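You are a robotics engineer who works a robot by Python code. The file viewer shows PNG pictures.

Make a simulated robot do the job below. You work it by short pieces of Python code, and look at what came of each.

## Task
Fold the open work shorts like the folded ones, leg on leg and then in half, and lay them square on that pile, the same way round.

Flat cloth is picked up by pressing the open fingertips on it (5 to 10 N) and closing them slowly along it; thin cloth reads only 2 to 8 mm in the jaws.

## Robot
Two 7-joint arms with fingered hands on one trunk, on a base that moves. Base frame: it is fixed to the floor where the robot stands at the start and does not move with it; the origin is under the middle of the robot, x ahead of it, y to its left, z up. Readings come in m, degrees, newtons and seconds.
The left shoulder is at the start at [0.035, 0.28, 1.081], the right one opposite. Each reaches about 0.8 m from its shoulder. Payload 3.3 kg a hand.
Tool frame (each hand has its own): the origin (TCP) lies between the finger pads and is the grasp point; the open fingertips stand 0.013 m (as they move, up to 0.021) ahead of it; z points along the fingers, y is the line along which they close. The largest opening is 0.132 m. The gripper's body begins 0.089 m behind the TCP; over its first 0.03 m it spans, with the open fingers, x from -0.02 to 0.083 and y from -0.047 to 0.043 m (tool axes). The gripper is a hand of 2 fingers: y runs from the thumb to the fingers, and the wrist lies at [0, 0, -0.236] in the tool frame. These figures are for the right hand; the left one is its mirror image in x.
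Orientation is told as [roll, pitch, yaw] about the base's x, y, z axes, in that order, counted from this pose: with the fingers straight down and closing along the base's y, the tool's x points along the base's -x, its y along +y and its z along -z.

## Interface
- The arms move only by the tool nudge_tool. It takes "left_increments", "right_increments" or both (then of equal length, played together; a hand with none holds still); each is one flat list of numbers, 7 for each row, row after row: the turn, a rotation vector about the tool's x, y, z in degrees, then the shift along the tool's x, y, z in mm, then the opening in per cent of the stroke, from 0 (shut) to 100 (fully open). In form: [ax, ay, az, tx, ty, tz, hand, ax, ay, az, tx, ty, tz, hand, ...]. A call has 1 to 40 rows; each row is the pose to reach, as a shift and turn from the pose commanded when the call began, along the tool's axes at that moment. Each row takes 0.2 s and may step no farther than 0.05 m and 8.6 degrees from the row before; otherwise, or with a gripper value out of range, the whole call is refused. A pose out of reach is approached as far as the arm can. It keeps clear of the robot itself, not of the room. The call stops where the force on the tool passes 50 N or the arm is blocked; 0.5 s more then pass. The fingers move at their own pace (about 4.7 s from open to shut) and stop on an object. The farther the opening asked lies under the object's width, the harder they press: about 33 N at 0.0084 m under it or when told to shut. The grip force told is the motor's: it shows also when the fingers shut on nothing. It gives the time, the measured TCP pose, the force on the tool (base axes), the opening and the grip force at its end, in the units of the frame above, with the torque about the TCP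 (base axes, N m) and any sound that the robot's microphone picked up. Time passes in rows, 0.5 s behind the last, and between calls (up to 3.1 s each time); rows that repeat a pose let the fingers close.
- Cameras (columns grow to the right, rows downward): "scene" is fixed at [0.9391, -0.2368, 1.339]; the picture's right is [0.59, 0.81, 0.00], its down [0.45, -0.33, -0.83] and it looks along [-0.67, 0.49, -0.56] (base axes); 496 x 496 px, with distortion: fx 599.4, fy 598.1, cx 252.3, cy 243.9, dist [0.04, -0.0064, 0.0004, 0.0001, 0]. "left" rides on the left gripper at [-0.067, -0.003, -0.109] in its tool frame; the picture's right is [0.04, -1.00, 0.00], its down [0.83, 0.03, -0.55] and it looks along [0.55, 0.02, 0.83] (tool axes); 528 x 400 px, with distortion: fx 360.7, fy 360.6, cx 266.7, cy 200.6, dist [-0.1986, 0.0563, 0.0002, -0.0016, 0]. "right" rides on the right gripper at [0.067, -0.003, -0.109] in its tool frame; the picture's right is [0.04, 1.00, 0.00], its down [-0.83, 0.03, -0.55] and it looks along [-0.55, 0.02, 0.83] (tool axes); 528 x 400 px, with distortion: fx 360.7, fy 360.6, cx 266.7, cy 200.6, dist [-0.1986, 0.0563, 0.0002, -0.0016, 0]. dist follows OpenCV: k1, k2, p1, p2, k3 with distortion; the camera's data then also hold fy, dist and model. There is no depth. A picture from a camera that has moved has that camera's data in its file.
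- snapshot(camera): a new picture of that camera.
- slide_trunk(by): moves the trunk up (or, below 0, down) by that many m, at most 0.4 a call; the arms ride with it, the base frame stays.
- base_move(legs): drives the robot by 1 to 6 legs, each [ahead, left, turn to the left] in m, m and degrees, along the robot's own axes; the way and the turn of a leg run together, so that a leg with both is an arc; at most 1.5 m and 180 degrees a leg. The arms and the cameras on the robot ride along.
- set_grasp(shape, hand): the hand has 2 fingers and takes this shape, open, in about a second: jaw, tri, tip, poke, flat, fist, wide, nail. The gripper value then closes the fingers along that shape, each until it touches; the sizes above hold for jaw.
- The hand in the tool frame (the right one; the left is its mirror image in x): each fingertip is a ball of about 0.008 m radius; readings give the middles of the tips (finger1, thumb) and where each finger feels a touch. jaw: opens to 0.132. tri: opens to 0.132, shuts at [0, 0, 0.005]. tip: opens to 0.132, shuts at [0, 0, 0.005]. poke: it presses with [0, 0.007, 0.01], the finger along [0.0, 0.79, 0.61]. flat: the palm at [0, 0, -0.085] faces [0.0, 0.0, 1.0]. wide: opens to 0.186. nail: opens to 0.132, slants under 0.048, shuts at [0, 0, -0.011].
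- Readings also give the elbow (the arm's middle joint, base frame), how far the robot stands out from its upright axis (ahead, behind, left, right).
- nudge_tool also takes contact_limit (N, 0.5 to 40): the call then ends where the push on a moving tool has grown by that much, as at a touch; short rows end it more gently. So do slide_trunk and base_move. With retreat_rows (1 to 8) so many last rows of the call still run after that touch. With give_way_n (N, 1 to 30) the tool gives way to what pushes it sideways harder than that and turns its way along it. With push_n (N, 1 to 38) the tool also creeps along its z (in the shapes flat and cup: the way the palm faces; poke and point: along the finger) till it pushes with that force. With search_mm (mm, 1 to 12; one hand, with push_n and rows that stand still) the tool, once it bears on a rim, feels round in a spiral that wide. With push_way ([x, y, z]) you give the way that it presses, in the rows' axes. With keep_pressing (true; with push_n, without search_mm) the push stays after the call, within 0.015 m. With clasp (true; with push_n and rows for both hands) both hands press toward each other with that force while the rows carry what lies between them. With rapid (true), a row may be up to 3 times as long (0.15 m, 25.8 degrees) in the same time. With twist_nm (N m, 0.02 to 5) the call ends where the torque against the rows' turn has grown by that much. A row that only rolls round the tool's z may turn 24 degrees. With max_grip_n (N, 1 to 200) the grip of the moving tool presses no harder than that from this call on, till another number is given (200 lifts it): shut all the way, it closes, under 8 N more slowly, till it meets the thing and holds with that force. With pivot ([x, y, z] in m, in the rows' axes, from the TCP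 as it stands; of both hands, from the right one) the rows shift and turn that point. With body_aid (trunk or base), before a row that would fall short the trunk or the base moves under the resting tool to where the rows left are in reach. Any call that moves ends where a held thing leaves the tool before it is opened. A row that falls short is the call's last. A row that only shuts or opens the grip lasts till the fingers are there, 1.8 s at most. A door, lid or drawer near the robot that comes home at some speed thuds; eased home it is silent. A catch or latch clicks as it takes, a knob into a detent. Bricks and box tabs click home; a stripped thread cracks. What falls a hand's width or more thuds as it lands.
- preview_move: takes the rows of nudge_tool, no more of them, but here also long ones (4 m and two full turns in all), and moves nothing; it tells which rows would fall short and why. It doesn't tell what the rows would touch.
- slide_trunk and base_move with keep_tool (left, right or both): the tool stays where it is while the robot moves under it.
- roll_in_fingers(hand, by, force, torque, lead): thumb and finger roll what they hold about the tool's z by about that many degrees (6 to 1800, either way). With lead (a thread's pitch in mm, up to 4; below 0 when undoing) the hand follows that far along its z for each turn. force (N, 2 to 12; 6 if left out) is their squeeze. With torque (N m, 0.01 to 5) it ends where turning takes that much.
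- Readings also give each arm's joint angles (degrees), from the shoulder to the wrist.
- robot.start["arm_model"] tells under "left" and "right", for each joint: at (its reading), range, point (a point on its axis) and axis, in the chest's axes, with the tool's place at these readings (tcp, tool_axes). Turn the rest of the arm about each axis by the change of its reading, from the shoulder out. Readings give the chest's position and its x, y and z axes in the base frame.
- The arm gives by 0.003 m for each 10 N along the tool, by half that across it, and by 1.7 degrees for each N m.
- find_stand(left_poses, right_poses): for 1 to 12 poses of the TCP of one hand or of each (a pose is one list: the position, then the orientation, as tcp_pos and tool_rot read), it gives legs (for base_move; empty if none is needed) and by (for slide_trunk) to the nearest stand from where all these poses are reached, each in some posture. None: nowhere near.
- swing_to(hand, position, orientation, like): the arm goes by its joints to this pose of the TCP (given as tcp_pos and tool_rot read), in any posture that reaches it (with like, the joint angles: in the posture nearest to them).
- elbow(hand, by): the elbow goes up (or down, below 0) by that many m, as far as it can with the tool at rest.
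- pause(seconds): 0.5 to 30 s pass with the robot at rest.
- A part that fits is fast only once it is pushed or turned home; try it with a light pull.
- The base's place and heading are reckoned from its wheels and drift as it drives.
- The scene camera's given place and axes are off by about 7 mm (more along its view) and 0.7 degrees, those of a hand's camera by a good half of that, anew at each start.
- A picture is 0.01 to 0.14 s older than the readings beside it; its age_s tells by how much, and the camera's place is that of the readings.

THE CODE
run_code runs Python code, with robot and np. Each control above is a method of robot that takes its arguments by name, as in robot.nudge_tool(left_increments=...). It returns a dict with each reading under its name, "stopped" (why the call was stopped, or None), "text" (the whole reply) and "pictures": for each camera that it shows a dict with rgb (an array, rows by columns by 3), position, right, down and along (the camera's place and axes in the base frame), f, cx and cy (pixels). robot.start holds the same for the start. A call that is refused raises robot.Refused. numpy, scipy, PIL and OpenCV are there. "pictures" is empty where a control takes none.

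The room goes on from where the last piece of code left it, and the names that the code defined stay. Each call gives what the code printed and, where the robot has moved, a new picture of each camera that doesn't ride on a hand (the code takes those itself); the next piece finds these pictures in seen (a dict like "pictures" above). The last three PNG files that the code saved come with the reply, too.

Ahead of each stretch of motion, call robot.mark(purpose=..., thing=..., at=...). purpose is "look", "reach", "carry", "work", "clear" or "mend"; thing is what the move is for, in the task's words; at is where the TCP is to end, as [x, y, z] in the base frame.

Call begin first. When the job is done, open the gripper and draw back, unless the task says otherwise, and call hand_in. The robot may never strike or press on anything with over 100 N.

Request:
begin()

```text
The code runs in /workdir/runs/start0.
clock: 0.0
left_tcp_pos: [0.4113, 0.3898, 1.041]
left_tool_rot: [-0.1, 0.1, 0.0]
left_force: [0.0, 0.0, 0.0]
left_torque: [0.0, 0.0, 0.0]
left_finger_gap: 0.1319
left_finger_force: 0.0
left_shape: jaw
left_fingertips: [[-0.0006, 0.0742, 0.0054], [-0.0002, -0.075, 0.005]]
left_joint angles: [151.1, -4.6, 130.2, 79.3, 73.2, 61.3, -62.6]
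left_elbow: [0.208, 0.278, 1.316]
right_tcp_pos: [0.2814, -0.0394, 1.0419]
right_tool_rot: [-0.1, 0.1, -0.1]
right_force: [0.0, 0.0, 0.0]
right_torque: [0.0, 0.0, 0.0]
right_finger_gap: 0.1319
right_finger_force: 0.1
right_shape: jaw
right_fingertips: [[-0.0004, 0.0735, 0.0052], [0.0004, -0.0738, 0.0043]]
right_joint angles: [152.3, -0.6, -98.1, 95.2, -73.0, 57.0, 100.7]
right_elbow: [0.191, -0.249, 1.327]
trunk travel left (down, up): [-0.363, 0.398]
robot x, y, heading: [-0.0045, -0.0024, 0.1]
stands out: [0.5, 0.28, 0.47, 0.33]
chest position: [0.0183, 0.0012, 1.0815]
chest axes: [[0.9973, -0.0001, -0.0728], [0.0, 1.0, -0.0011], [0.0728, 0.0011, 0.9973]]
at 0 s; pictures: scene
```

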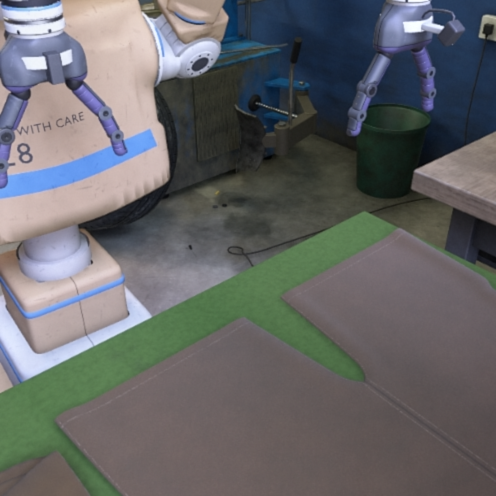

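```python
from PIL import Image
import json
print(robot.start.keys())
def show(p,name,s=2):
    im=Image.fromarray(np.asarray(p['rgb']).astype(np.uint8)); im=im.resize((im.width*s,im.height*s),Image.LANCZOS); im.save(name)
P={}
for c in ['scene','left','right']:
    r=robot.snapshot(camera=c)
    P[c]=r['pictures'][c]
    print(c,{k:v for k,v in P[c].items() if k!='rgb'})
    show(P[c],c+'0.png')
print(robot.start['arm_model'])
```

```text
dict_keys(['stopped', 'text', 'clock', 'left_tcp_pos', 'left_tool_rot', 'left_force', 'left_torque', 'left_finger_gap', 'left_finger_force', 'left_shape', 'left_fingertips', 'left_joint angles', 'left_elbow', 'right_tcp_pos', 'right_tool_rot', 'right_force', 'right_torque', 'right_finger_gap', 'right_finger_force', 'right_shape', 'right_fingertips', 'right_joint angles', 'right_elbow', 'trunk travel left (down, up)', 'robot x, y, heading', 'stands out', 'chest position', 'chest axes', 'pictures', 'arm_model'])
scene {'position': array([ 0.9391, -0.2368,  1.339 ]), 'right': array([0.5894, 0.8079, 0.    ]), 'down': array([ 0.4496, -0.328 , -0.8308]), 'along': array([-0.6712,  0.4897, -0.5565]), 'f': 599.4, 'cx': 252.3, 'cy': 243.9, 'fy': 598.1, 'dist': array([ 0.04  , -0.0064,  0.0004,  0.0001,  0.    ]), 'model': 'radial', 'age_s': 0.105}
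left {'position': array([0.4785, 0.387 , 1.1492]), 'right': array([-0.0406, -0.9991,  0.0021]), 'down': array([-0.8315,  0.0349,  0.5544]), 'along': array([-0.554 ,  0.0208, -0.8322]), 'f': 360.7, 'cx': 266.7, 'cy': 200.6, 'fy': 360.6, 'dist': array([-0.1986,  0.0563,  0.0002, -0.0016,  0.    ]), 'model': 'radial', 'age_s': 0.098}
right {'position': array([ 0.2141, -0.0419,  1.1508]), 'right': array([-0.0396,  0.9992, -0.0023]), 'down': array([0.8333, 0.0343, 0.5518]), 'along': array([ 0.5514,  0.0199, -0.834 ]), 'f': 360.7, 'cx': 266.7, 'cy': 200.6, 'fy': 360.6, 'dist': array([-0.1986,  0.0563,  0.0002, -0.0016,  0.    ]), 'model': 'radial', 'age_s': 0.105}
{'left': {'at': [151.12, -4.59, 130.18, 79.31, 73.22, 61.32, -62.65], 'range': [[-66.0, 170.0], [-23.0, 147.0], [-147.0, 147.0], [2.0, 144.0], [-84.0, 84.0], [-115.0, 115.0], [-172.0, 172.0]], 'point': [[0.0162, 0.2129, 0.001], [0.0162, 0.279, 0.0011], [0.058, 0.2719, 0.0775], [0.1723, 0.277, 0.2485], [0.3159, 0.416, 0.2566], [0.3734, 0.3875, 0.2268], [0.3775, 0.3875, 0.172]], 'axis': [[0.0001, -1.0, -0.0011], [-0.8773, -0.0006, 0.4799], [-0.4784, 0.081, -0.8744], [-0.6456, 0.6426, 0.4127], [-0.3596, 0.2209, -0.9066], [0.4586, 0.888, 0.0345], [-0.0745, -0.0002, 0.9972]], 'slides': [False, False, False, False, False, False, False], 'tcp': [0.391, 0.3875, -0.0088], 'tool_axes': [[-0.9972, 0.0005, -0.0745], [0.0005, 1.0, 0.0003], [0.0745, 0.0002, -0.9972]]}, 'right': {'at': [152.32, -0.64, -98.13, 95.21, -72.97, 57.03, 100.7], 'range': [[-66.0, 170.0], [-23.0, 147.0], [-147.0, 147.0], [2.0, 144.0], [-84.0, 84.0], [-115.0, 115.0], [-172.0, 172.0]], 'point': [[0.0162, -0.2154, 0.0005], [0.0162, -0.2814, 0.0004], [0.0565, -0.2805, 0.0779], [0.154, -0.2504, 0.2567], [0.1827, -0.0525, 0.251], [0.2438, -0.0416, 0.2169], [0.2479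, -0.0417, 0.1621]], 'axis': [[0.0001, -1.0, -0.0011], [0.8872, 0.0006, -0.4614], [0.4614, 0.0102, 0.8871], [-0.879, 0.1408, 0.4555], [0.4704, 0.1002, 0.8768], [-0.1831, 0.983, -0.0141], [0.0752, -0.0003, -0.9972]], 'slides': [False, False, False, False, False, False, False], 'tcp': [0.2616, -0.0417, -0.0188], 'tool_axes': [[-0.9972, 0.0019, -0.0752], [0.002, 1.0, -0.0001], [0.0752, -0.0003, -0.9972]]}}
at 0 s; pictures: scene0.png, left0.png, right0.png
```

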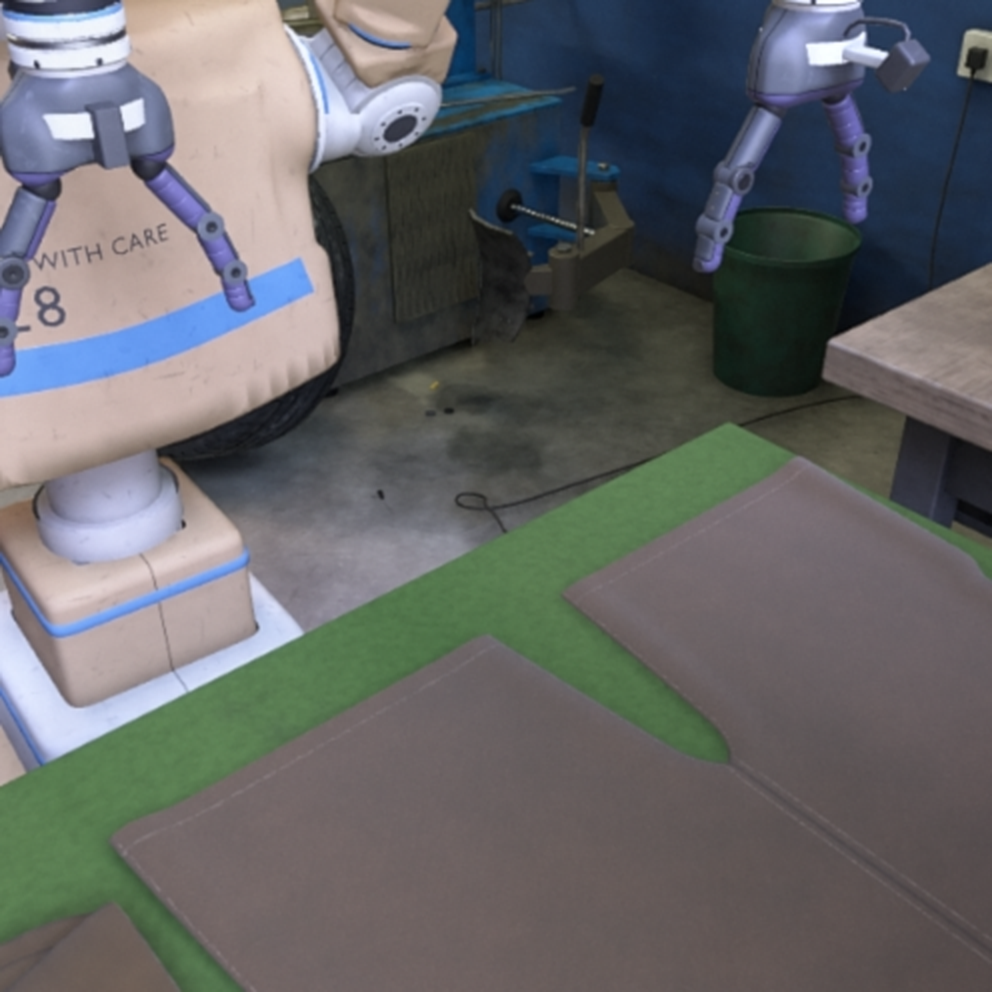

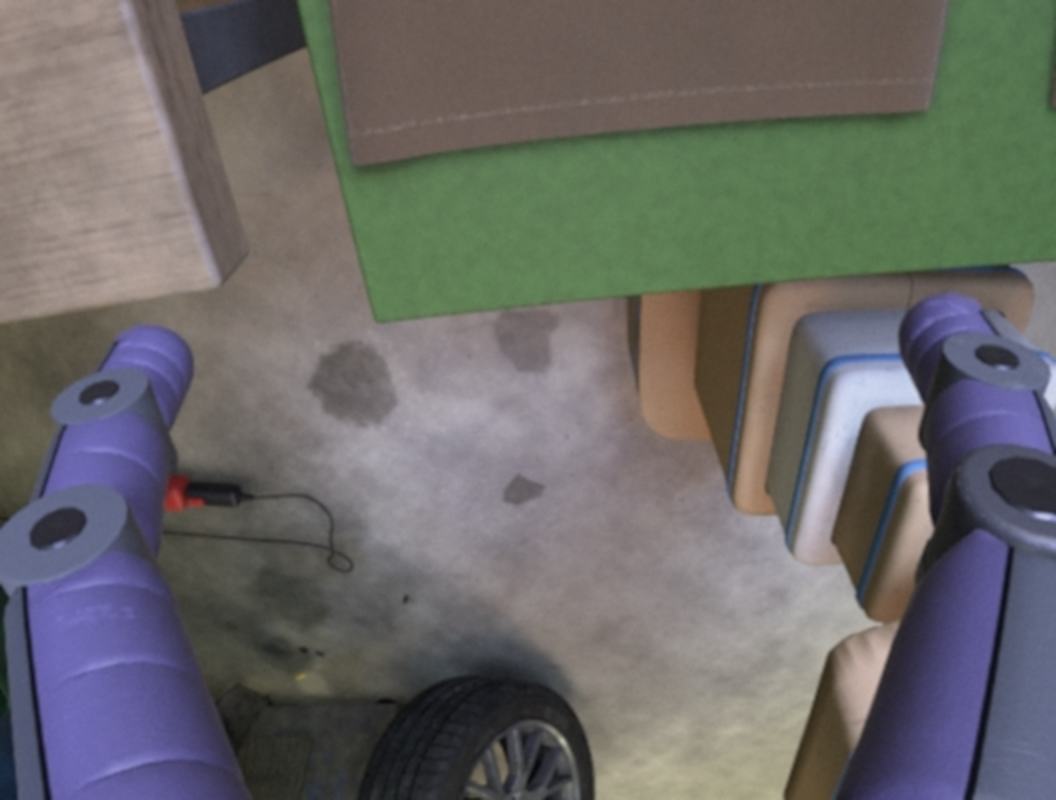

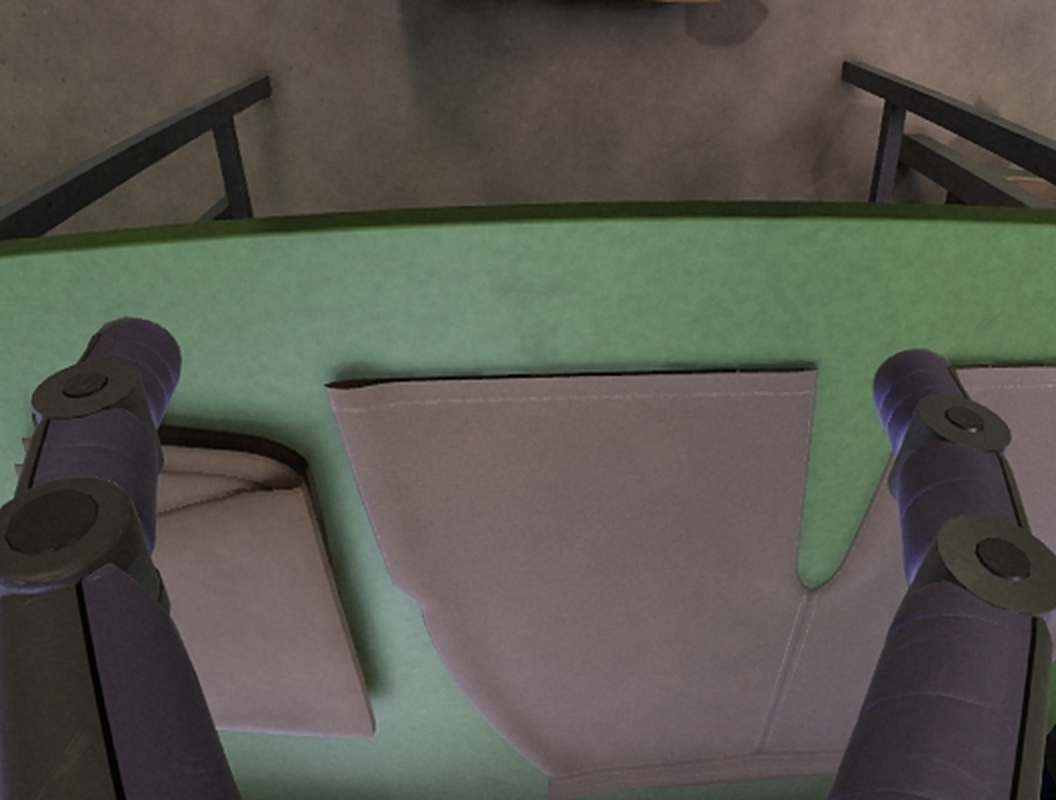

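```python
import cv2
def Kof(p): return np.array([[p['f'],0,p['cx']],[0,p.get('fy',p['f']),p['cy']],[0,0,1.]])
def Rof(p): return np.array([p['right'],p['down'],p['along']],float)
def ray(p,uv,s=1):
    uv=(np.array(uv,float)+0.5)/s-0.5
    n=cv2.undistortPointsIter(uv.reshape(1,1,2),Kof(p),np.array(p['dist'],float),None,None,(3,100,1e-9)).ravel()
    d=Rof(p).T@np.array([n[0],n[1],1]); return np.array(p['position'],float),d/np.linalg.norm(d)
def onz(p,uv,z,s=1):
    o,d=ray(p,uv,s); return o+d*(z-o[2])/d[2]
def tri(obs):
    A=np.zeros((3,3));b=np.zeros(3)
    for o,d in obs:
        M=np.eye(3)-np.outer(d,d);A+=M;b+=M@o
    X=np.linalg.solve(A,b)
    return X,[np.linalg.norm((np.eye(3)-np.outer(d,d))@(X-o)) for o,d in obs]
def proj(p,X):
    X=np.atleast_2d(X).astype(float); c=(X-p['position'])@Rof(p).T
    x=c[:,0]/c[:,2];y=c[:,1]/c[:,2];r2=x*x+y*y;k1,k2,p1,p2,k3=p['dist']
    f=1+k1*r2+k2*r2**2+k3*r2**3
    xd=x*f+2*p1*x*y+p2*(r2+2*x*x);yd=y*f+p1*(r2+2*y*y)+2*p2*x*y
    u=p['f']*xd+p['cx'];v=p.get('fy',p['f'])*yd+p['cy']
    bad=(c[:,2]<0.01)|(r2>1.6)
    u[bad]=-1e4;v[bad]=-1e4
    return np.c_[u,v]
def ortho(p,z,xr=(0.15,1.0),yr=(-0.7,0.6),res=0.001,grid=True):
    xs=np.arange(xr[1],xr[0],-res);ys=np.arange(yr[1],yr[0],-res)
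    Y,X=np.meshgrid(ys,xs)
    uv=proj(p,np.c_[X.ravel(),Y.ravel(),np.full(X.size,z)]).astype(np.float32)
    im=cv2.remap(np.asarray(p['rgb']).astype(np.uint8),uv[:,0].reshape(X.shape),uv[:,1].reshape(X.shape),cv2.INTER_CUBIC)
    im=np.ascontiguousarray(im)
    if grid:
        for x in np.arange(np.ceil(xr[0]*10)/10,xr[1],0.1):
            r=int(round((xr[1]-x)/res)); 
            cv2.putText(im,'%.1f'%x,(2,r-2),0,0.45,(255,255,0),1)
            for y in np.arange(np.ceil(yr[0]*10)/10,yr[1],0.1):
                c=int(round((yr[1]-y)/res)); cv2.drawMarker(im,(c,r),(255,255,0),cv2.MARKER_CROSS,7,1)
        for y in np.arange(np.ceil(yr[0]*10)/10,yr[1],0.1):
            c=int(round((yr[1]-y)/res)); cv2.putText(im,'%.1f'%y,(c+2,14),0,0.45,(255,255,0),1)
    return im
S,L,R=P['scene'],P['left'],P['right']
for n,ob in {'Rout':[(S,(112,840)),(R,(328,385))],'Rin':[(S,(487,634)),(R,(817,370))],'crotch':[(S,(730,764)),(R,(810,590))],'Lin':[(S,(565,595)),(L,(929,110))],'Lout':[(S,(800,457)),(L,(354,166))],'tc':[(S,(730,423)),(L,(376,322))]}.items():
    print(n,tri([ray(p,uv,2) for p,uv in ob]))
```

```text
Rout (array([ 0.44164116, -0.15127366,  0.79755084]), [np.float64(0.003558151020360019), np.float64(0.0035581510203600147)])
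Rin (array([0.41928022, 0.13024758, 0.79372897]), [np.float64(0.0035385643091605658), np.float64(0.0035385643091605523)])
crotch (array([0.60636073, 0.17678399, 0.79732352]), [np.float64(0.0029849590931459763), np.float64(0.0029849590931458037)])
Lin (array([0.41543042, 0.19356787, 0.79631417]), [np.float64(0.004944197478575695), np.float64(0.004944197478575753)])
Lout (array([0.38514111, 0.48095503, 0.78814018]), [np.float64(0.0006067157358479628), np.float64(0.0006067157358480197)])
tc (array([0.29288212, 0.48708694, 0.77709229]), [np.float64(0.0025234742164017654), np.float64(0.002523474216401651)])
at 0 s; pictures: none, as the robot has not moved
```

```python
for c in P: Image.fromarray(ortho(P[c],0.79,xr=(0.2,1.1),yr=(-0.75,0.65))).save('o_'+c+'.png')
```

```text
at 0 s; pictures: o_scene.png, o_left.png, o_right.png
```

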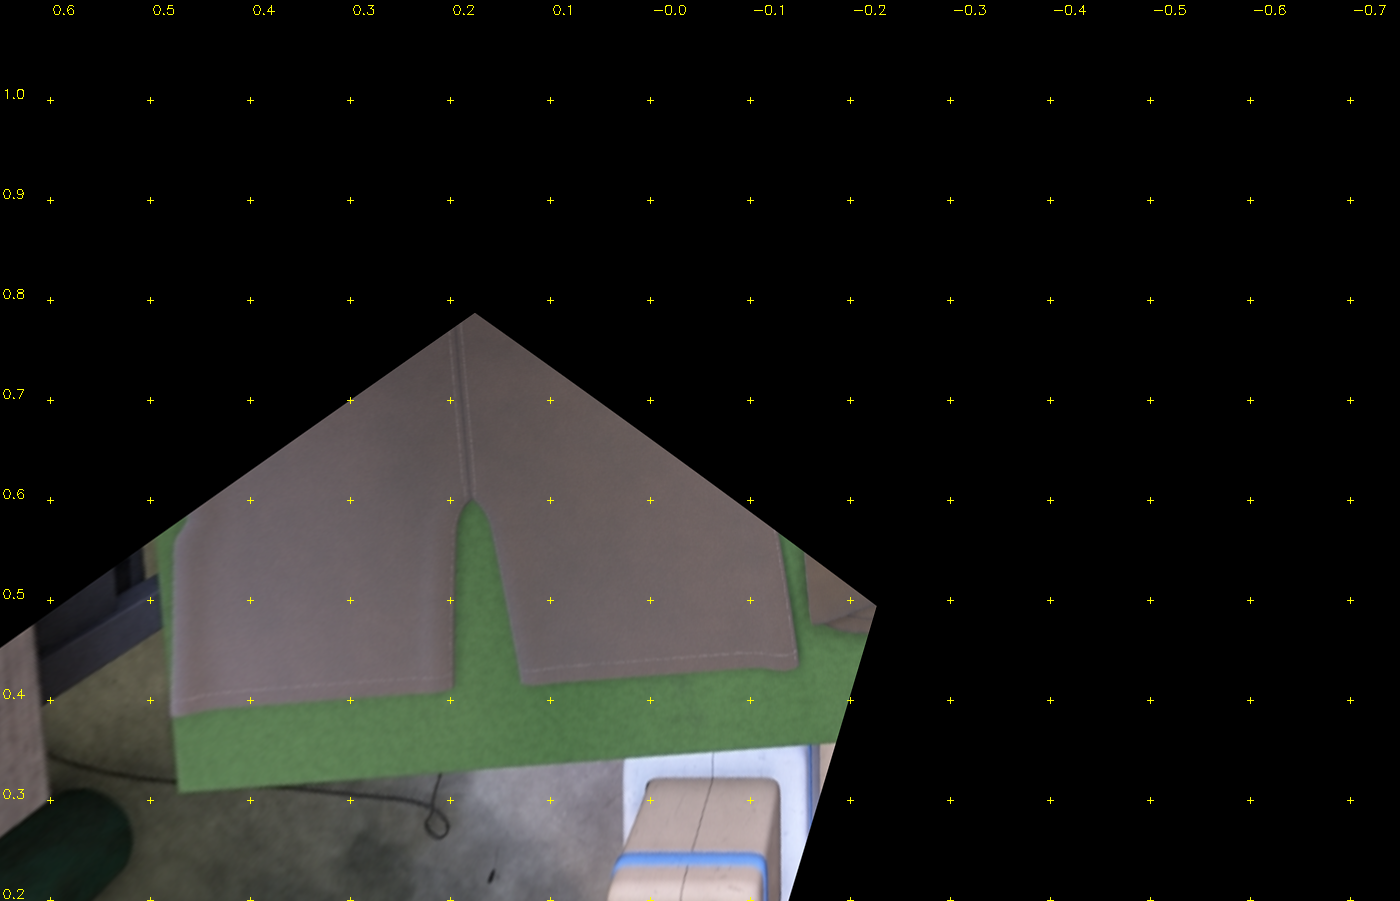

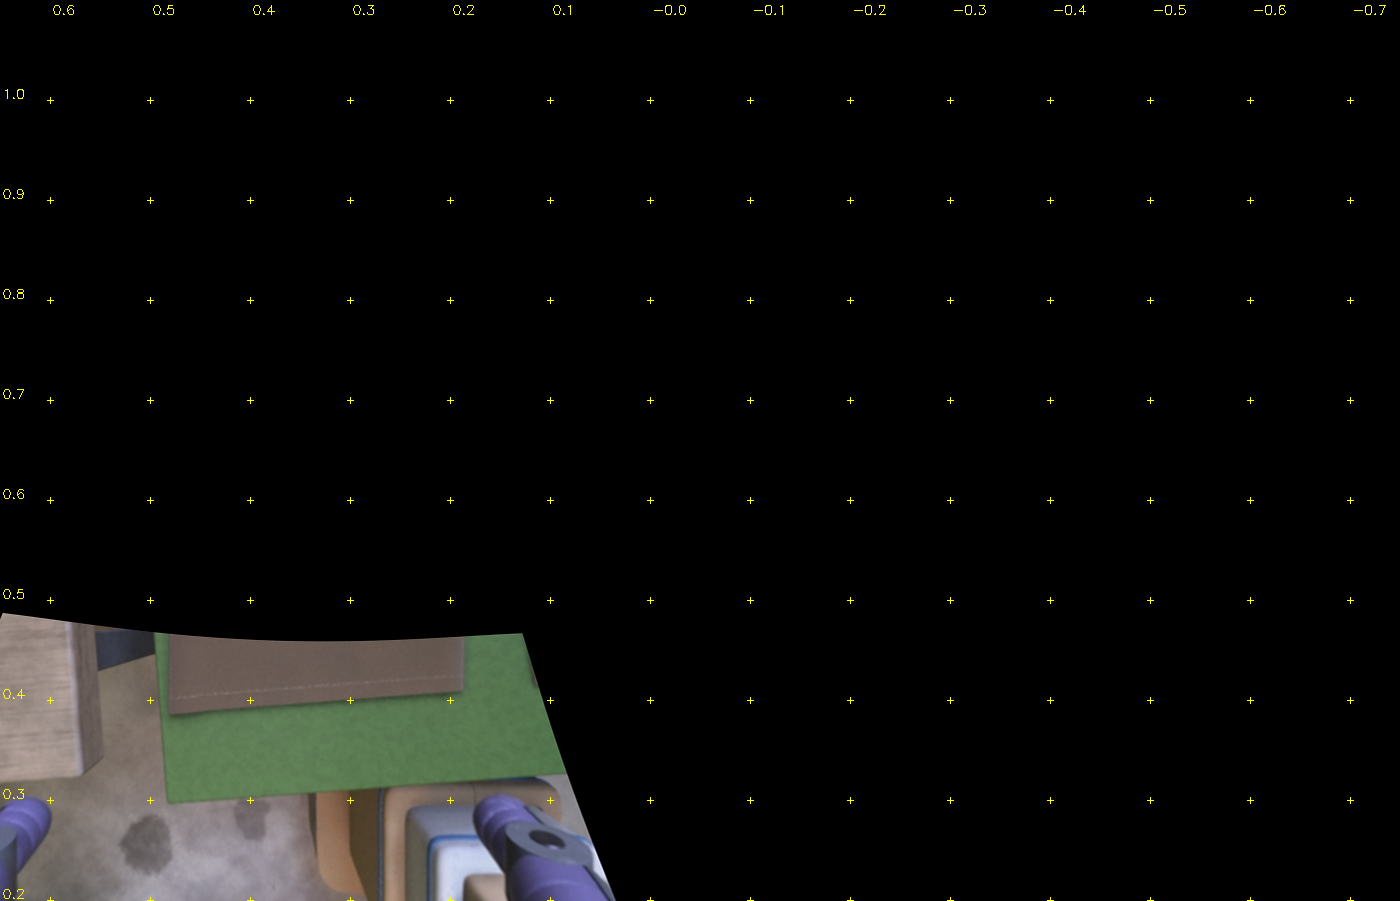

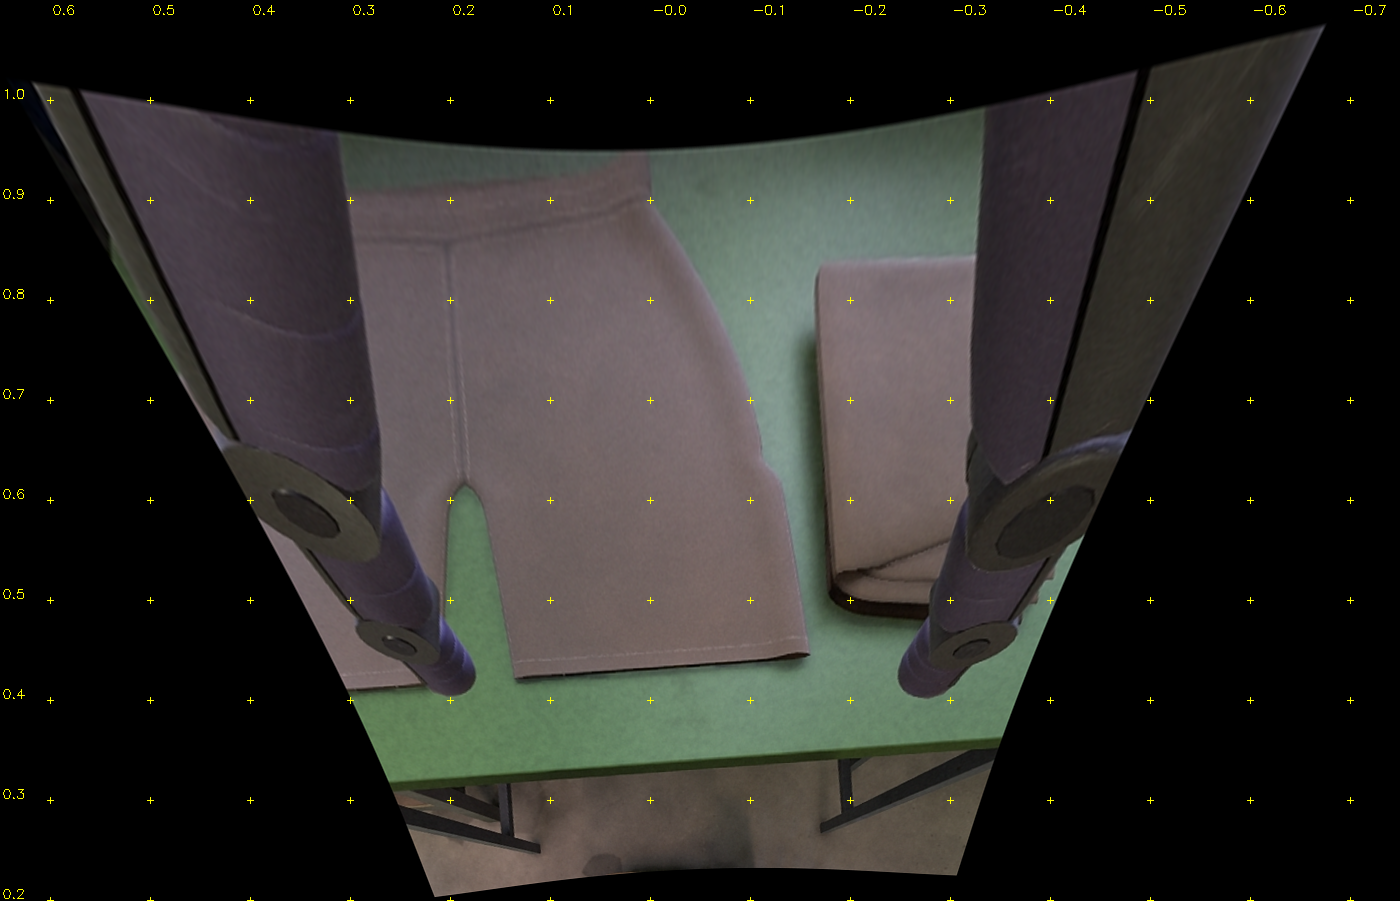

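```python
def crop(p,box,name,s=6,g=1.0):
    a=np.asarray(p['rgb']).astype(float)[box[1]:box[3],box[0]:box[2]]
    a=np.clip(a*g,0,255).astype(np.uint8)
    im=Image.fromarray(a); im.resize((im.width*s,im.height*s),Image.BICUBIC).save(name)
crop(R,(0,180,230,400),'c1.png',5,1.5)
crop(S,(0,400,130,496),'c2.png',8,1.7)
crop(R,(230,280,450,400),'c3.png',5,1.5)
```

```text
at 0 s; pictures: c1.png, c2.png, c3.png
```

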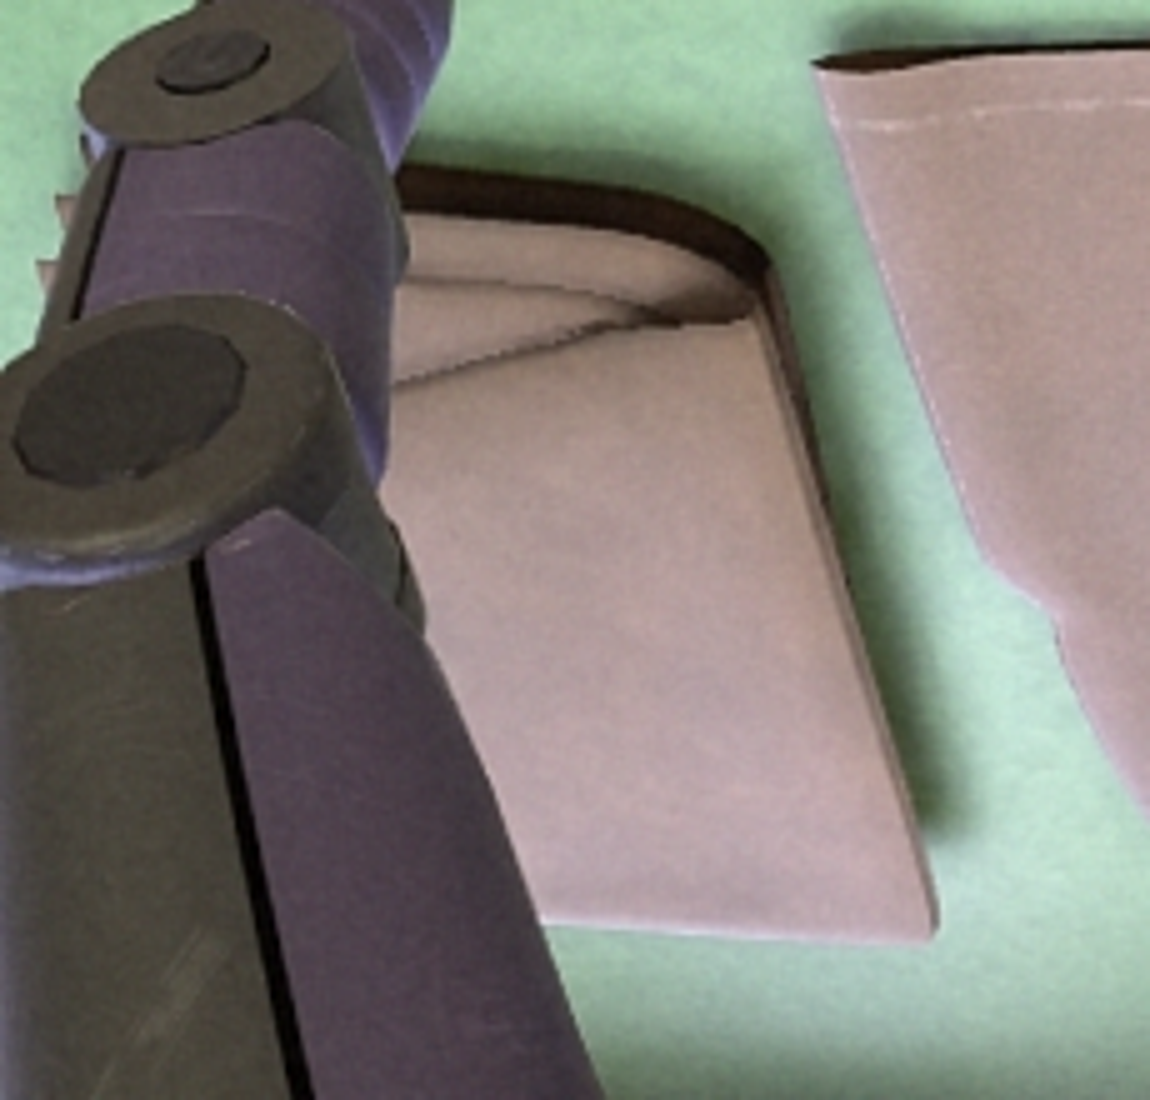

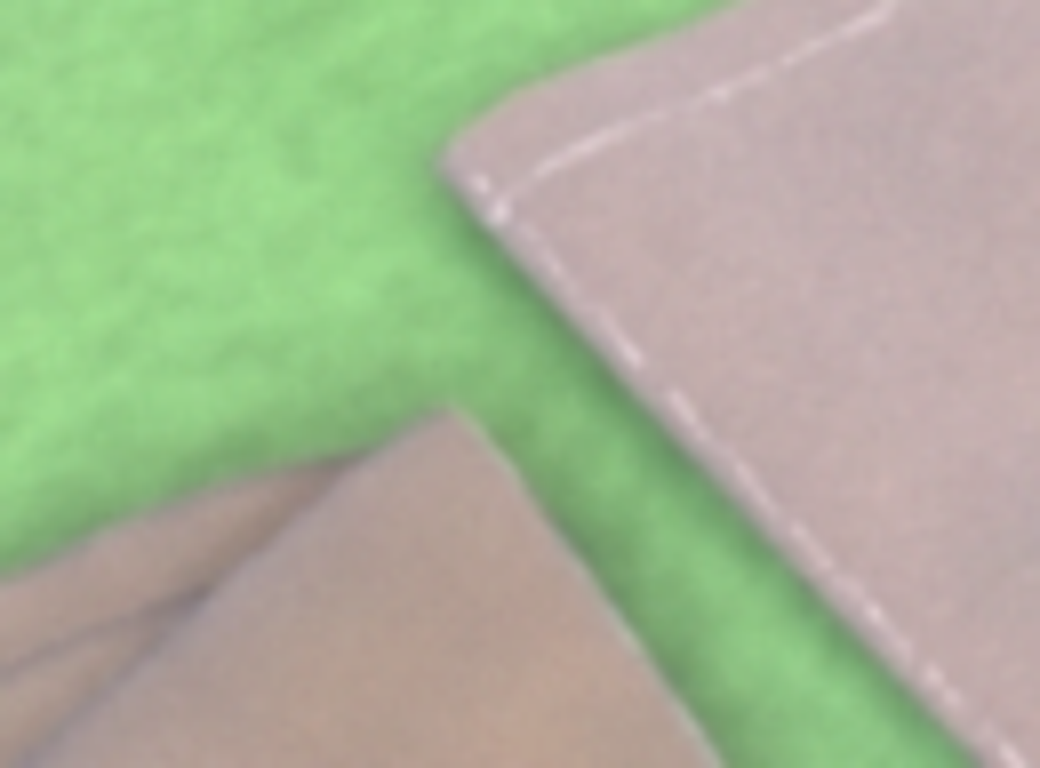

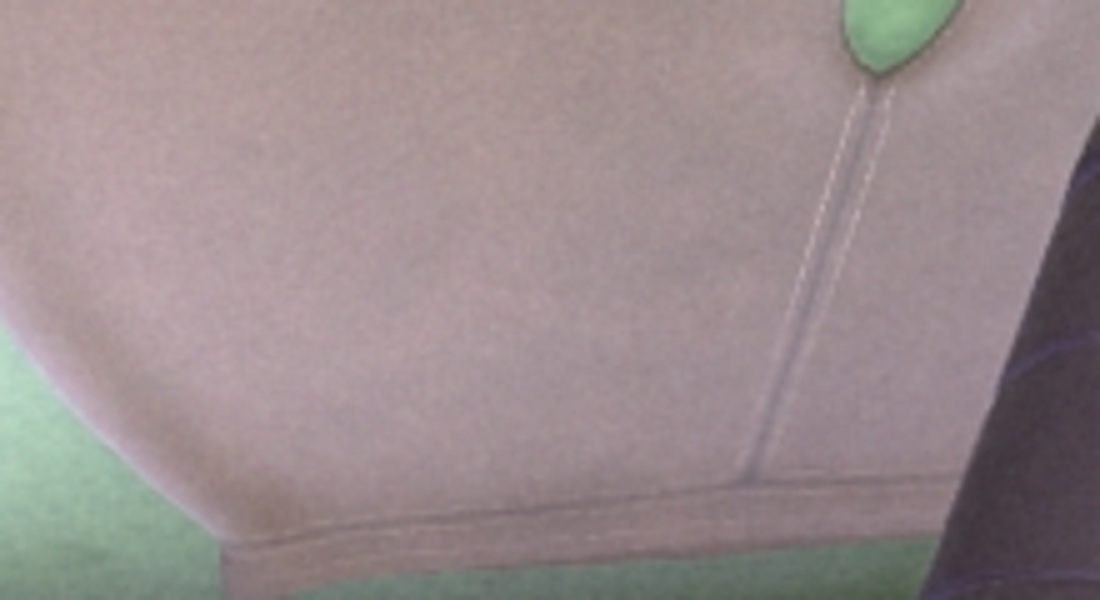

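```python
from scipy.spatial.transform import Rotation as Rot
print('feet',onz(R,(270,80),0.03,2),onz(R,(845,65),0.03,2),onz(R,(0,215),0.03,2),onz(R,(1056,150),0.03,2))
print('base',onz(R,(600,2),0.2,2), onz(L,(640,425),0.2,2))
print('pile corner',tri([ray(S,(0+452/8,400+408/8)),ray(R,(752/5,180+320/5))]))
AM=robot.start['arm_model']
for h in ['left','right']:
    pts=np.array(AM[h]['point']); print(h,np.linalg.norm(pts[3]-pts[1]),np.linalg.norm(pts[5]-pts[3]),np.linalg.norm(np.array(AM[h]['tcp'])-pts[5]))
for nm,lp,rp in [('waistL',[[0.88,0.03,0.8,0,0,0],[0.87,0.38,0.81,0,0,0]],None),
                 ('waistL tilt',[[0.88,0.03,0.8,0,-30,0],[0.87,0.38,0.81,0,-30,0]],None),
                 ('hemR',None,[[0.46,-0.12,0.8,0,0,0],[0.41,0.45,0.81,0,0,0]]),
                 ('waistR',None,[[0.88,0.03,0.8,0,0,0],[0.87,0.38,0.81,0,0,0]]),
                 ('both',[[0.88,0.03,0.8,0,0,0],[0.87,0.38,0.81,0,0,0]],[[0.46,-0.12,0.8,0,0,0],[0.41,0.45,0.81,0,0,0]])]:
    kw={}
    if lp: kw['left_poses']=lp
    if rp: kw['right_poses']=rp
    try:
        r=robot.find_stand(**kw); print(nm,r['text'])
    except Exception as e: print(nm,'ERR',e)
```

```text
feet [ 0.38642637 -0.4377753   0.03      ] [0.32220553 0.43382172 0.03      ] [ 0.59683498 -0.97556649  0.03      ] [0.40811836 0.8488646  0.03      ]
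base [0.25793145 0.03841383 0.2       ] [-0.2060845   0.24030665  0.2       ]
pile corner (array([ 0.50209885, -0.16942238,  0.82125386]), [np.float64(0.003963160235799022), np.float64(0.003963160235799134)])
left 0.2925371258490108 0.23048286270349908 0.2362564708108542
right 0.29264232434834164 0.23074990790897404 0.23637119113800653
waistL legs: [[0.225, 0.075, 0.0], [0.0, 0.0, -60.0]]
by: 0.0
waistL tilt legs: [[0.225, 0.0, 0.0], [0.0, 0.0, -30.0]]
by: 0.0
hemR legs: [[0.0, 0.3, 0.0], [0.0, 0.0, 30.0]]
by: 0.0
waistR legs: [[0.225, 0.15, 0.0], [0.0, 0.0, 90.0]]
by: 0.0
both legs: None
by: None
at 0 s; pictures: scene
```

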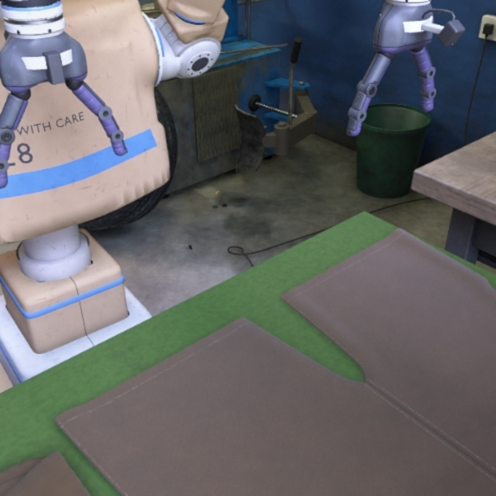

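```python
def ony(p,uv,y,s=1):
    o,d=ray(p,uv,s); return o+d*(y-o[1])/d[1]
for uv in [(143,555),(158,585),(172,665),(187,692),(100,540),(110,515),(120,462),(130,420),(100,365),(60,255),(30,130)]:
    print(uv,ony(S,uv,0,2).round(3))
print(robot.start['text'])
from scipy.optimize import least_squares
def fk_chest(h,q):
    m=AM[h]; Rm=np.eye(3); t=np.zeros(3); pts=[]
    for i in range(7):
        a=np.array(m['axis'][i]);p=np.array(m['point'][i])
        pts.append(Rm@p+t)
        Ri=Rot.from_rotvec(a/np.linalg.norm(a)*np.radians(q[i]-m['at'][i])).as_matrix()
        t=Rm@(p-Ri@p)+t; Rm=Rm@Ri
    return Rm@np.array(m['tcp'])+t, Rm@np.array(m['tool_axes']).T, np.array(pts)
R0=np.diag([-1.,1,-1])
def rpy2R(rpy): return Rot.from_euler('xyz',rpy,degrees=True).as_matrix()@R0
def R2rpy(M): return Rot.from_matrix(M@R0.T).as_euler('xyz',degrees=True)
st=robot.start
Cp=np.array(st['chest position']);CR=np.array(st['chest axes']).T
for h in ['left','right']:
    p,M,pts=fk_chest(h,st[h+'_joint angles']); print(Cp+CR@p,R2rpy(CR@M)); print((Cp+pts@CR.T).round(3))
```

```text
(143, 555) [0.085 0.    0.714]
(158, 585) [0.111 0.    0.698]
(172, 665) [0.104 0.    0.601]
(187, 692) [0.133 0.    0.59 ]
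(100, 540) [-0.049  0.     0.651]
(110, 515) [0.008 0.    0.712]
(120, 462) [0.075 0.    0.804]
(130, 420) [0.126 0.    0.869]
(100, 365) [ 0.077 -0.     0.896]
(60, 255) [0.034 0.    0.972]
(30, 130) [0.029 0.    1.067]
clock: 0.0
left_tcp_pos: [0.4113, 0.3898, 1.041]
left_tool_rot: [-0.1, 0.1, 0.0]
left_force: [0.0, 0.0, 0.0]
left_torque: [0.0, 0.0, 0.0]
left_finger_gap: 0.1319
left_finger_force: 0.0
left_shape: jaw
left_fingertips: [[-0.0006, 0.0742, 0.0054], [-0.0002, -0.075, 0.005]]
left_joint angles: [151.1, -4.6, 130.2, 79.3, 73.2, 61.3, -62.6]
left_elbow: [0.208, 0.278, 1.316]
right_tcp_pos: [0.2814, -0.0394, 1.0419]
right_tool_rot: [-0.1, 0.1, -0.1]
right_force: [0.0, 0.0, 0.0]
right_torque: [0.0, 0.0, 0.0]
right_finger_gap: 0.1319
right_finger_force: 0.1
right_shape: jaw
right_fingertips: [[-0.0004, 0.0735, 0.0052], [0.0004, -0.0738, 0.0043]]
right_joint angles: [152.3, -0.6, -98.1, 95.2, -73.0, 57.0, 100.7]
right_elbow: [0.191, -0.249, 1.327]
trunk travel left (down, up): [-0.363, 0.398]
robot x, y, heading: [-0.0045, -0.0024, 0.1]
stands out: [0.5, 0.28, 0.47, 0.33]
chest position: [0.0183, 0.0012, 1.0815]
chest axes: [[0.9973, -0.0001, -0.0728], [0.0, 1.0, -0.0011], [0.0728, 0.0011, 0.9973]]
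[0.40777379 0.38853765 1.04372179] [-0.04694442 -0.10453733  0.01110121]
[[0.035 0.214 1.081]
 [0.035 0.28  1.081]
 [0.082 0.273 1.154]
 [0.208 0.278 1.316]
 [0.352 0.417 1.314]
 [0.407 0.389 1.28 ]
 [0.407 0.389 1.225]]
[ 0.2779595  -0.04054151  1.04390737] [-0.03087668 -0.15119225 -0.13768512]
[[ 0.034 -0.214  1.081]
 [ 0.034 -0.28   1.081]
 [ 0.08  -0.279  1.155]
 [ 0.191 -0.249  1.327]
 [ 0.219 -0.051  1.319]
 [ 0.277 -0.04   1.28 ]
 [ 0.277 -0.04   1.225]]
at 0 s; pictures: none, as the robot has not moved
```

```python
state=dict(robot.start)
def upd(r):
    global state
    for k,v in r.items():
        if k not in('pictures',): state[k]=v
    return r
def cur(h): return np.array(state[h+'_tcp_pos'],float), rpy2R(state[h+'_tool_rot'])
def mkrows(h,poses,base=None):
    p0,M0=base if base is not None else cur(h)
    out=[]
    for p,M,g in poses:
        rv=Rot.from_matrix(M0.T@M).as_rotvec(degrees=True); sh=M0.T@(np.array(p)-p0)*1000
        out+= [float(x) for x in (*rv,*sh,g)]
    return out
for x,pit in [(0.55,0),(0.6,0),(0.65,0),(0.7,0),(0.75,0),(0.7,-40),(0.75,-40),(0.8,-40)]:
    r=robot.preview_move(right_increments=mkrows('right',[([x,-0.28,0.8],rpy2R([0,pit,0]),100)]))
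    print(x,pit,r['text'][:600])
```

```text
0.55 0 every row is in reach
right fingertips at the last pose, as now bent (base frame): [[0.549, -0.207, 0.797], [0.549, -0.355, 0.796]]
0.6 0 right hand would fall short: row 1 (row 1: joint 3 at its end (1 is at the shoulder); short by 0.071 m and 0.0 degrees; the last pose is in reach with the trunk moved by -0.05 m; with body_aid the robot looks for a place from which the rows are in reach)
right fingertips at the last pose, as now bent (base frame): [[0.599, -0.207, 0.797], [0.599, -0.355, 0.797]]
0.65 0 right hand would fall short: row 1 (row 1: joint 3 at its end (1 is at the shoulder); short by 0.145 m and 0.0 degrees; no clear posture reaches the last pose from here; it does with the base 0.1 m ahead and 0.0 to the left; it does with the tool turned by [0.0, -30.0, 0.0] degrees about the base axes; with body_aid the robot looks for a place from which the rows are in reach)
right fingertips at the last pose, as now bent (base frame): [[0.649, -0.207, 0.797], [0.649, -0.355, 0.797]]
0.7 0 right hand would fall short: row 1 (row 1: joint 3 at its end (1 is at the shoulder); short by 0.21 m and 0.0 degrees; no clear posture reaches the last pose from here; it does with the base 0.2 m ahead and 0.0 to the left; with body_aid the robot looks for a place from which the rows are in reach)
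right fingertips at the last pose, as now bent (base frame): [[0.699, -0.207, 0.797], [0.699, -0.355, 0.797]]
0.75 0 right hand would fall short: row 1 (row 1: joint 3 at its end (1 is at the shoulder); short by 0.278 m and 0.0 degrees; no clear posture reaches the last pose from here; it does with the base 0.2 m ahead and 0.0 to the left; with body_aid the robot looks for a place from which the rows are in reach)
right fingertips at the last pose, as now bent (base frame): [[0.749, -0.207, 0.797], [0.749, -0.355, 0.797]]
0.7 -40 every row is in reach
right fingertips at the last pose, as now bent (base frame): [[0.702, -0.207, 0.798], [0.702, -0.355, 0.798]]
0.75 -40 right hand would fall short: row 1 (row 1: joint 3 at its end (1 is at the shoulder); short by 0.023 m and 2.0 degrees; the last pose is in reach with the trunk moved by -0.05 m; with body_aid the robot looks for a place from which the rows are in reach)
right fingertips at the last pose, as now bent (base frame): [[0.752, -0.207, 0.798], [0.752, -0.355, 0.798]]
0.8 -40 right hand would fall short: row 1 (row 1: joint 3 at its end (1 is at the shoulder); short by 0.105 m and 7.0 degrees; no clear posture reaches the last pose from here; it does with the base 0.1 m ahead and 0.0 to the left; with body_aid the robot looks for a place from which the rows are in reach)
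right fingertips at the last pose, as now bent (base frame): [[0.802, -0.207, 0.798], [0.802, -0.355, 0.798]]
at 0 s; pictures: scene
```

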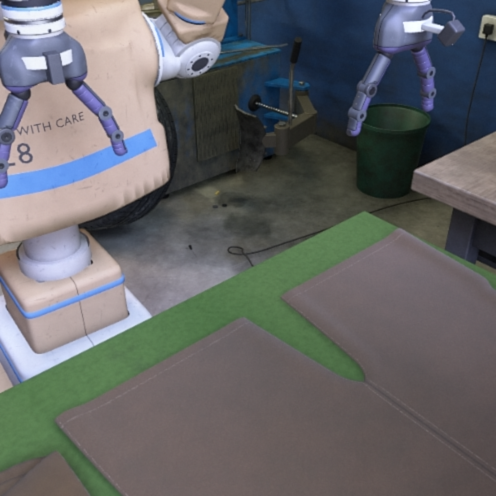

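```python
import re
def probe(h,p,rpy):
    r=robot.preview_move(**{h+'_increments':mkrows(h,[(p,rpy2R(rpy),100)])})
    t=r['text'].split('\n')[0]
    return t.replace('with body_aid the robot looks for a place from which the rows are in reach','')[:330]
for z in [0.8,0.65,0.5,0.95]:
  for x in [0.57,0.6,0.62,0.64,0.7]:
    print(z,x,probe('right',[x,-0.28,z],[0,0,0]))
```

```text
0.8 0.57 right hand would fall short: row 1 (row 1: joint 3 at its end (1 is at the shoulder); short by 0.024 m and 0.0 degrees; another posture of the arm reaches the last pose; )
0.8 0.6 right hand would fall short: row 1 (row 1: joint 3 at its end (1 is at the shoulder); short by 0.071 m and 0.0 degrees; the last pose is in reach with the trunk moved by -0.05 m; )
0.8 0.62 right hand would fall short: row 1 (row 1: joint 3 at its end (1 is at the shoulder); short by 0.097 m and 0.0 degrees; no clear posture reaches the last pose from here; it does with the base 0.1 m ahead and 0.0 to the left; it does with the tool turned by [21.0, -21.0, 0.0] degrees about the base axes; )
0.8 0.64 right hand would fall short: row 1 (row 1: joint 3 at its end (1 is at the shoulder); short by 0.131 m and 0.0 degrees; no clear posture reaches the last pose from here; it does with the base 0.1 m ahead and 0.0 to the left; it does with the tool turned by [0.0, -30.0, 0.0] degrees about the base axes; )
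0.8 0.7 right hand would fall short: row 1 (row 1: joint 3 at its end (1 is at the shoulder); short by 0.21 m and 0.0 degrees; no clear posture reaches the last pose from here; it does with the base 0.2 m ahead and 0.0 to the left; )
0.65 0.57 right hand would fall short: row 1 (row 1: joint 3 at its end (1 is at the shoulder); short by 0.044 m and 0.0 degrees; the last pose is in reach with the trunk moved by -0.15 m; )
0.65 0.6 right hand would fall short: row 1 (row 1: joint 3 at its end (1 is at the shoulder); short by 0.087 m and 0.0 degrees; the last pose is in reach with the trunk moved by -0.1 m; )
0.65 0.62 right hand would fall short: row 1 (row 1: joint 3 at its end (1 is at the shoulder); short by 0.115 m and 0.0 degrees; the last pose is in reach with the trunk moved by -0.15 m; )
0.65 0.64 right hand would fall short: row 1 (row 1: joint 3 at its end (1 is at the shoulder); short by 0.142 m and 0.0 degrees; the last pose is in reach with the trunk moved by -0.25 m; )
0.65 0.7 right hand would fall short: row 1 (row 1: joint 3 at its end (1 is at the shoulder); short by 0.222 m and 0.0 degrees; no clear posture reaches the last pose from here; it does with the base 0.2 m ahead and 0.0 to the left; )
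0.5 0.57 right hand would fall short: row 1 (row 1: joint 3 at its end (1 is at the shoulder); short by 0.119 m and 0.0 degrees; the last pose is in reach with the trunk moved by -0.2 m; )
0.5 0.6 right hand would fall short: row 1 (row 1: joint 3 at its end (1 is at the shoulder); short by 0.154 m and 0.0 degrees; the last pose is in reach with the trunk moved by -0.3 m; )
0.5 0.62 right hand would fall short: row 1 (row 1: joint 3 at its end (1 is at the shoulder); short by 0.178 m and 0.0 degrees; the last pose is in reach with the trunk moved by -0.35 m; )
0.5 0.64 right hand would fall short: row 1 (row 1: joint 3 at its end (1 is at the shoulder); short by 0.202 m and 0.0 degrees; the last pose is in reach with the trunk moved by -0.3 m; )
0.5 0.7 right hand would fall short: row 1 (row 1: joint 3 at its end (1 is at the shoulder); short by 0.273 m and 0.0 degrees; no clear posture reaches the last pose from here; it does with the base 0.1 m ahead and 0.0 to the left and the trunk moved by -0.3; )
0.95 0.57 right hand would fall short: row 1 (row 1: joint 3 at its end (1 is at the shoulder); short by 0.08 m and 0.0 degrees; another posture of the arm reaches the last pose; )
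0.95 0.6 right hand would fall short: row 1 (row 1: joint 3 at its end (1 is at the shoulder); short by 0.122 m and 0.0 degrees; no clear posture reaches the last pose from here; it does with the base 0.1 m ahead and 0.0 to the left; it does with the tool turned by [0.0, -15.0, 0.0] degrees about the base axes; )
0.95 0.62 right hand would fall short: row 1 (row 1: joint 3 at its end (1 is at the shoulder); short by 0.149 m and 0.0 degrees; no clear posture reaches the last pose from here; it does with the base 0.1 m ahead and 0.0 to the left and the trunk moved by 0.15; it does with the tool turned by [21.0, -21.0, 0.0] degrees about the base axe
0.95 0.64 right hand would fall short: row 1 (row 1: joint 3 at its end (1 is at the shoulder); short by 0.174 m and 0.0 degrees; no clear posture reaches the last pose from here; it does with the base 0.1 m ahead and 0.0 to the left and the trunk moved by 0.15; it does with the tool turned by [0.0, -30.0, 0.0] degrees about the base axes
0.95 0.7 right hand would fall short: row 1 (row 1: joint 3 at its end (1 is at the shoulder); short by 0.246 m and 0.0 degrees; no clear posture reaches the last pose from here; it does with the base 0.2 m ahead and 0.0 to the left; )
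at 0 s; pictures: scene
```

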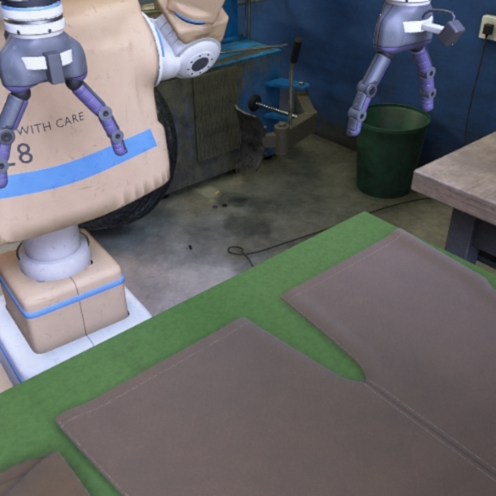

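```python
from scipy.spatial.transform import Slerp
def ease(n):
    t=np.arange(1,n+1)/n
    return 0.5*t+0.5*(3*t*t-2*t**3)
def line(h,p1,M1,g1,n=None,g0=None,start=None,step=0.035,astep=6):
    p0,M0=start if start is not None else cur(h)
    p1=np.array(p1,float)
    ang=np.degrees(Rot.from_matrix(M0.T@M1).magnitude())
    if n is None: n=int(max(2,np.ceil(np.linalg.norm(p1-p0)/step),np.ceil(ang/astep)))
    sl=Slerp([0,1],Rot.from_matrix([M0,M1]))
    return [(p0+(p1-p0)*s,sl(min(s,1)).as_matrix(),g1) for s in ease(n)]
def brief(r):
    print('stopped:',r.get('stopped'))
    for h in ['left','right']:
        print(h,*[(k,r.get(h+'_'+k)) for k in ['tcp_pos','tool_rot','force','finger_gap','finger_force','joint angles']])
    print('base',r.get('robot x, y, heading'),'chest',r.get('chest position'),r.get('chest axes',[0])[0],'clock',r.get('clock'))
rows=mkrows('right',line('right',[0.44,-0.25,1.04],rpy2R([0,0,0]),100))
pv=robot.preview_move(right_increments=rows); print(pv['text'])
if 'every row' in pv['text']:
    robot.mark(purpose='look',thing='the pile of folded shorts',at=[0.44,-0.25,1.04])
    r=upd(robot.nudge_tool(right_increments=rows)); print(r['text'])
    R1=robot.snapshot(camera='right')['pictures']['right']; show(R1,'r1.png')
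    Image.fromarray(ortho(R1,0.82,xr=(0.3,1.1),yr=(-0.65,0.35))).save('o_r1.png')
```

```text
every row is in reach
right fingertips at the last pose, as now bent (base frame): [[0.439, -0.177, 1.036], [0.439, -0.325, 1.036]]
clock: 2.8
left_tcp_pos: [0.411, 0.3892, 1.0413]
left_tool_rot: [-0.1, 0.2, 0.0]
left_force: [-0.1, 0.2, 0.0]
left_torque: [-0.03, -0.01, 0.0]
left_finger_gap: 0.1319
left_finger_force: 0.0
left_shape: jaw
left_fingertips: [[-0.0006, 0.0742, 0.0054], [-0.0002, -0.075, 0.005]]
left_joint angles: [151.2, -4.6, 130.1, 79.4, 73.3, 61.3, -62.7]
left_elbow: [0.208, 0.278, 1.317]
right_tcp_pos: [0.4388, -0.2504, 1.0409]
right_tool_rot: [-0.2, 0.1, -0.1]
right_force: [-0.2, -0.1, -0.1]
right_torque: [0.04, -0.03, -0.01]
right_finger_gap: 0.1319
right_finger_force: 0.1
right_shape: jaw
right_fingertips: [[-0.0004, 0.0735, 0.0052], [0.0004, -0.0738, 0.0043]]
right_joint angles: [151.5, 8.0, -144.4, 75.4, -70.4, 64.1, 49.7]
right_elbow: [0.21, -0.305, 1.314]
right joints allow a turn about the tool's z of: [130.0, -220.0]
trunk travel left (down, up): [-0.363, 0.398]
robot x, y, heading: [-0.0045, -0.0024, 0.1]
stands out: [0.5, 0.28, 0.47, 0.38]
chest position: [0.0188, 0.0004, 1.0815]
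chest axes: [[0.9973, 0.0, -0.0732], [0.0, 1.0, -0.0004], [0.0732, 0.0004, 0.9973]]
at 3 s; pictures: scene, r1.png, o_r1.png
```

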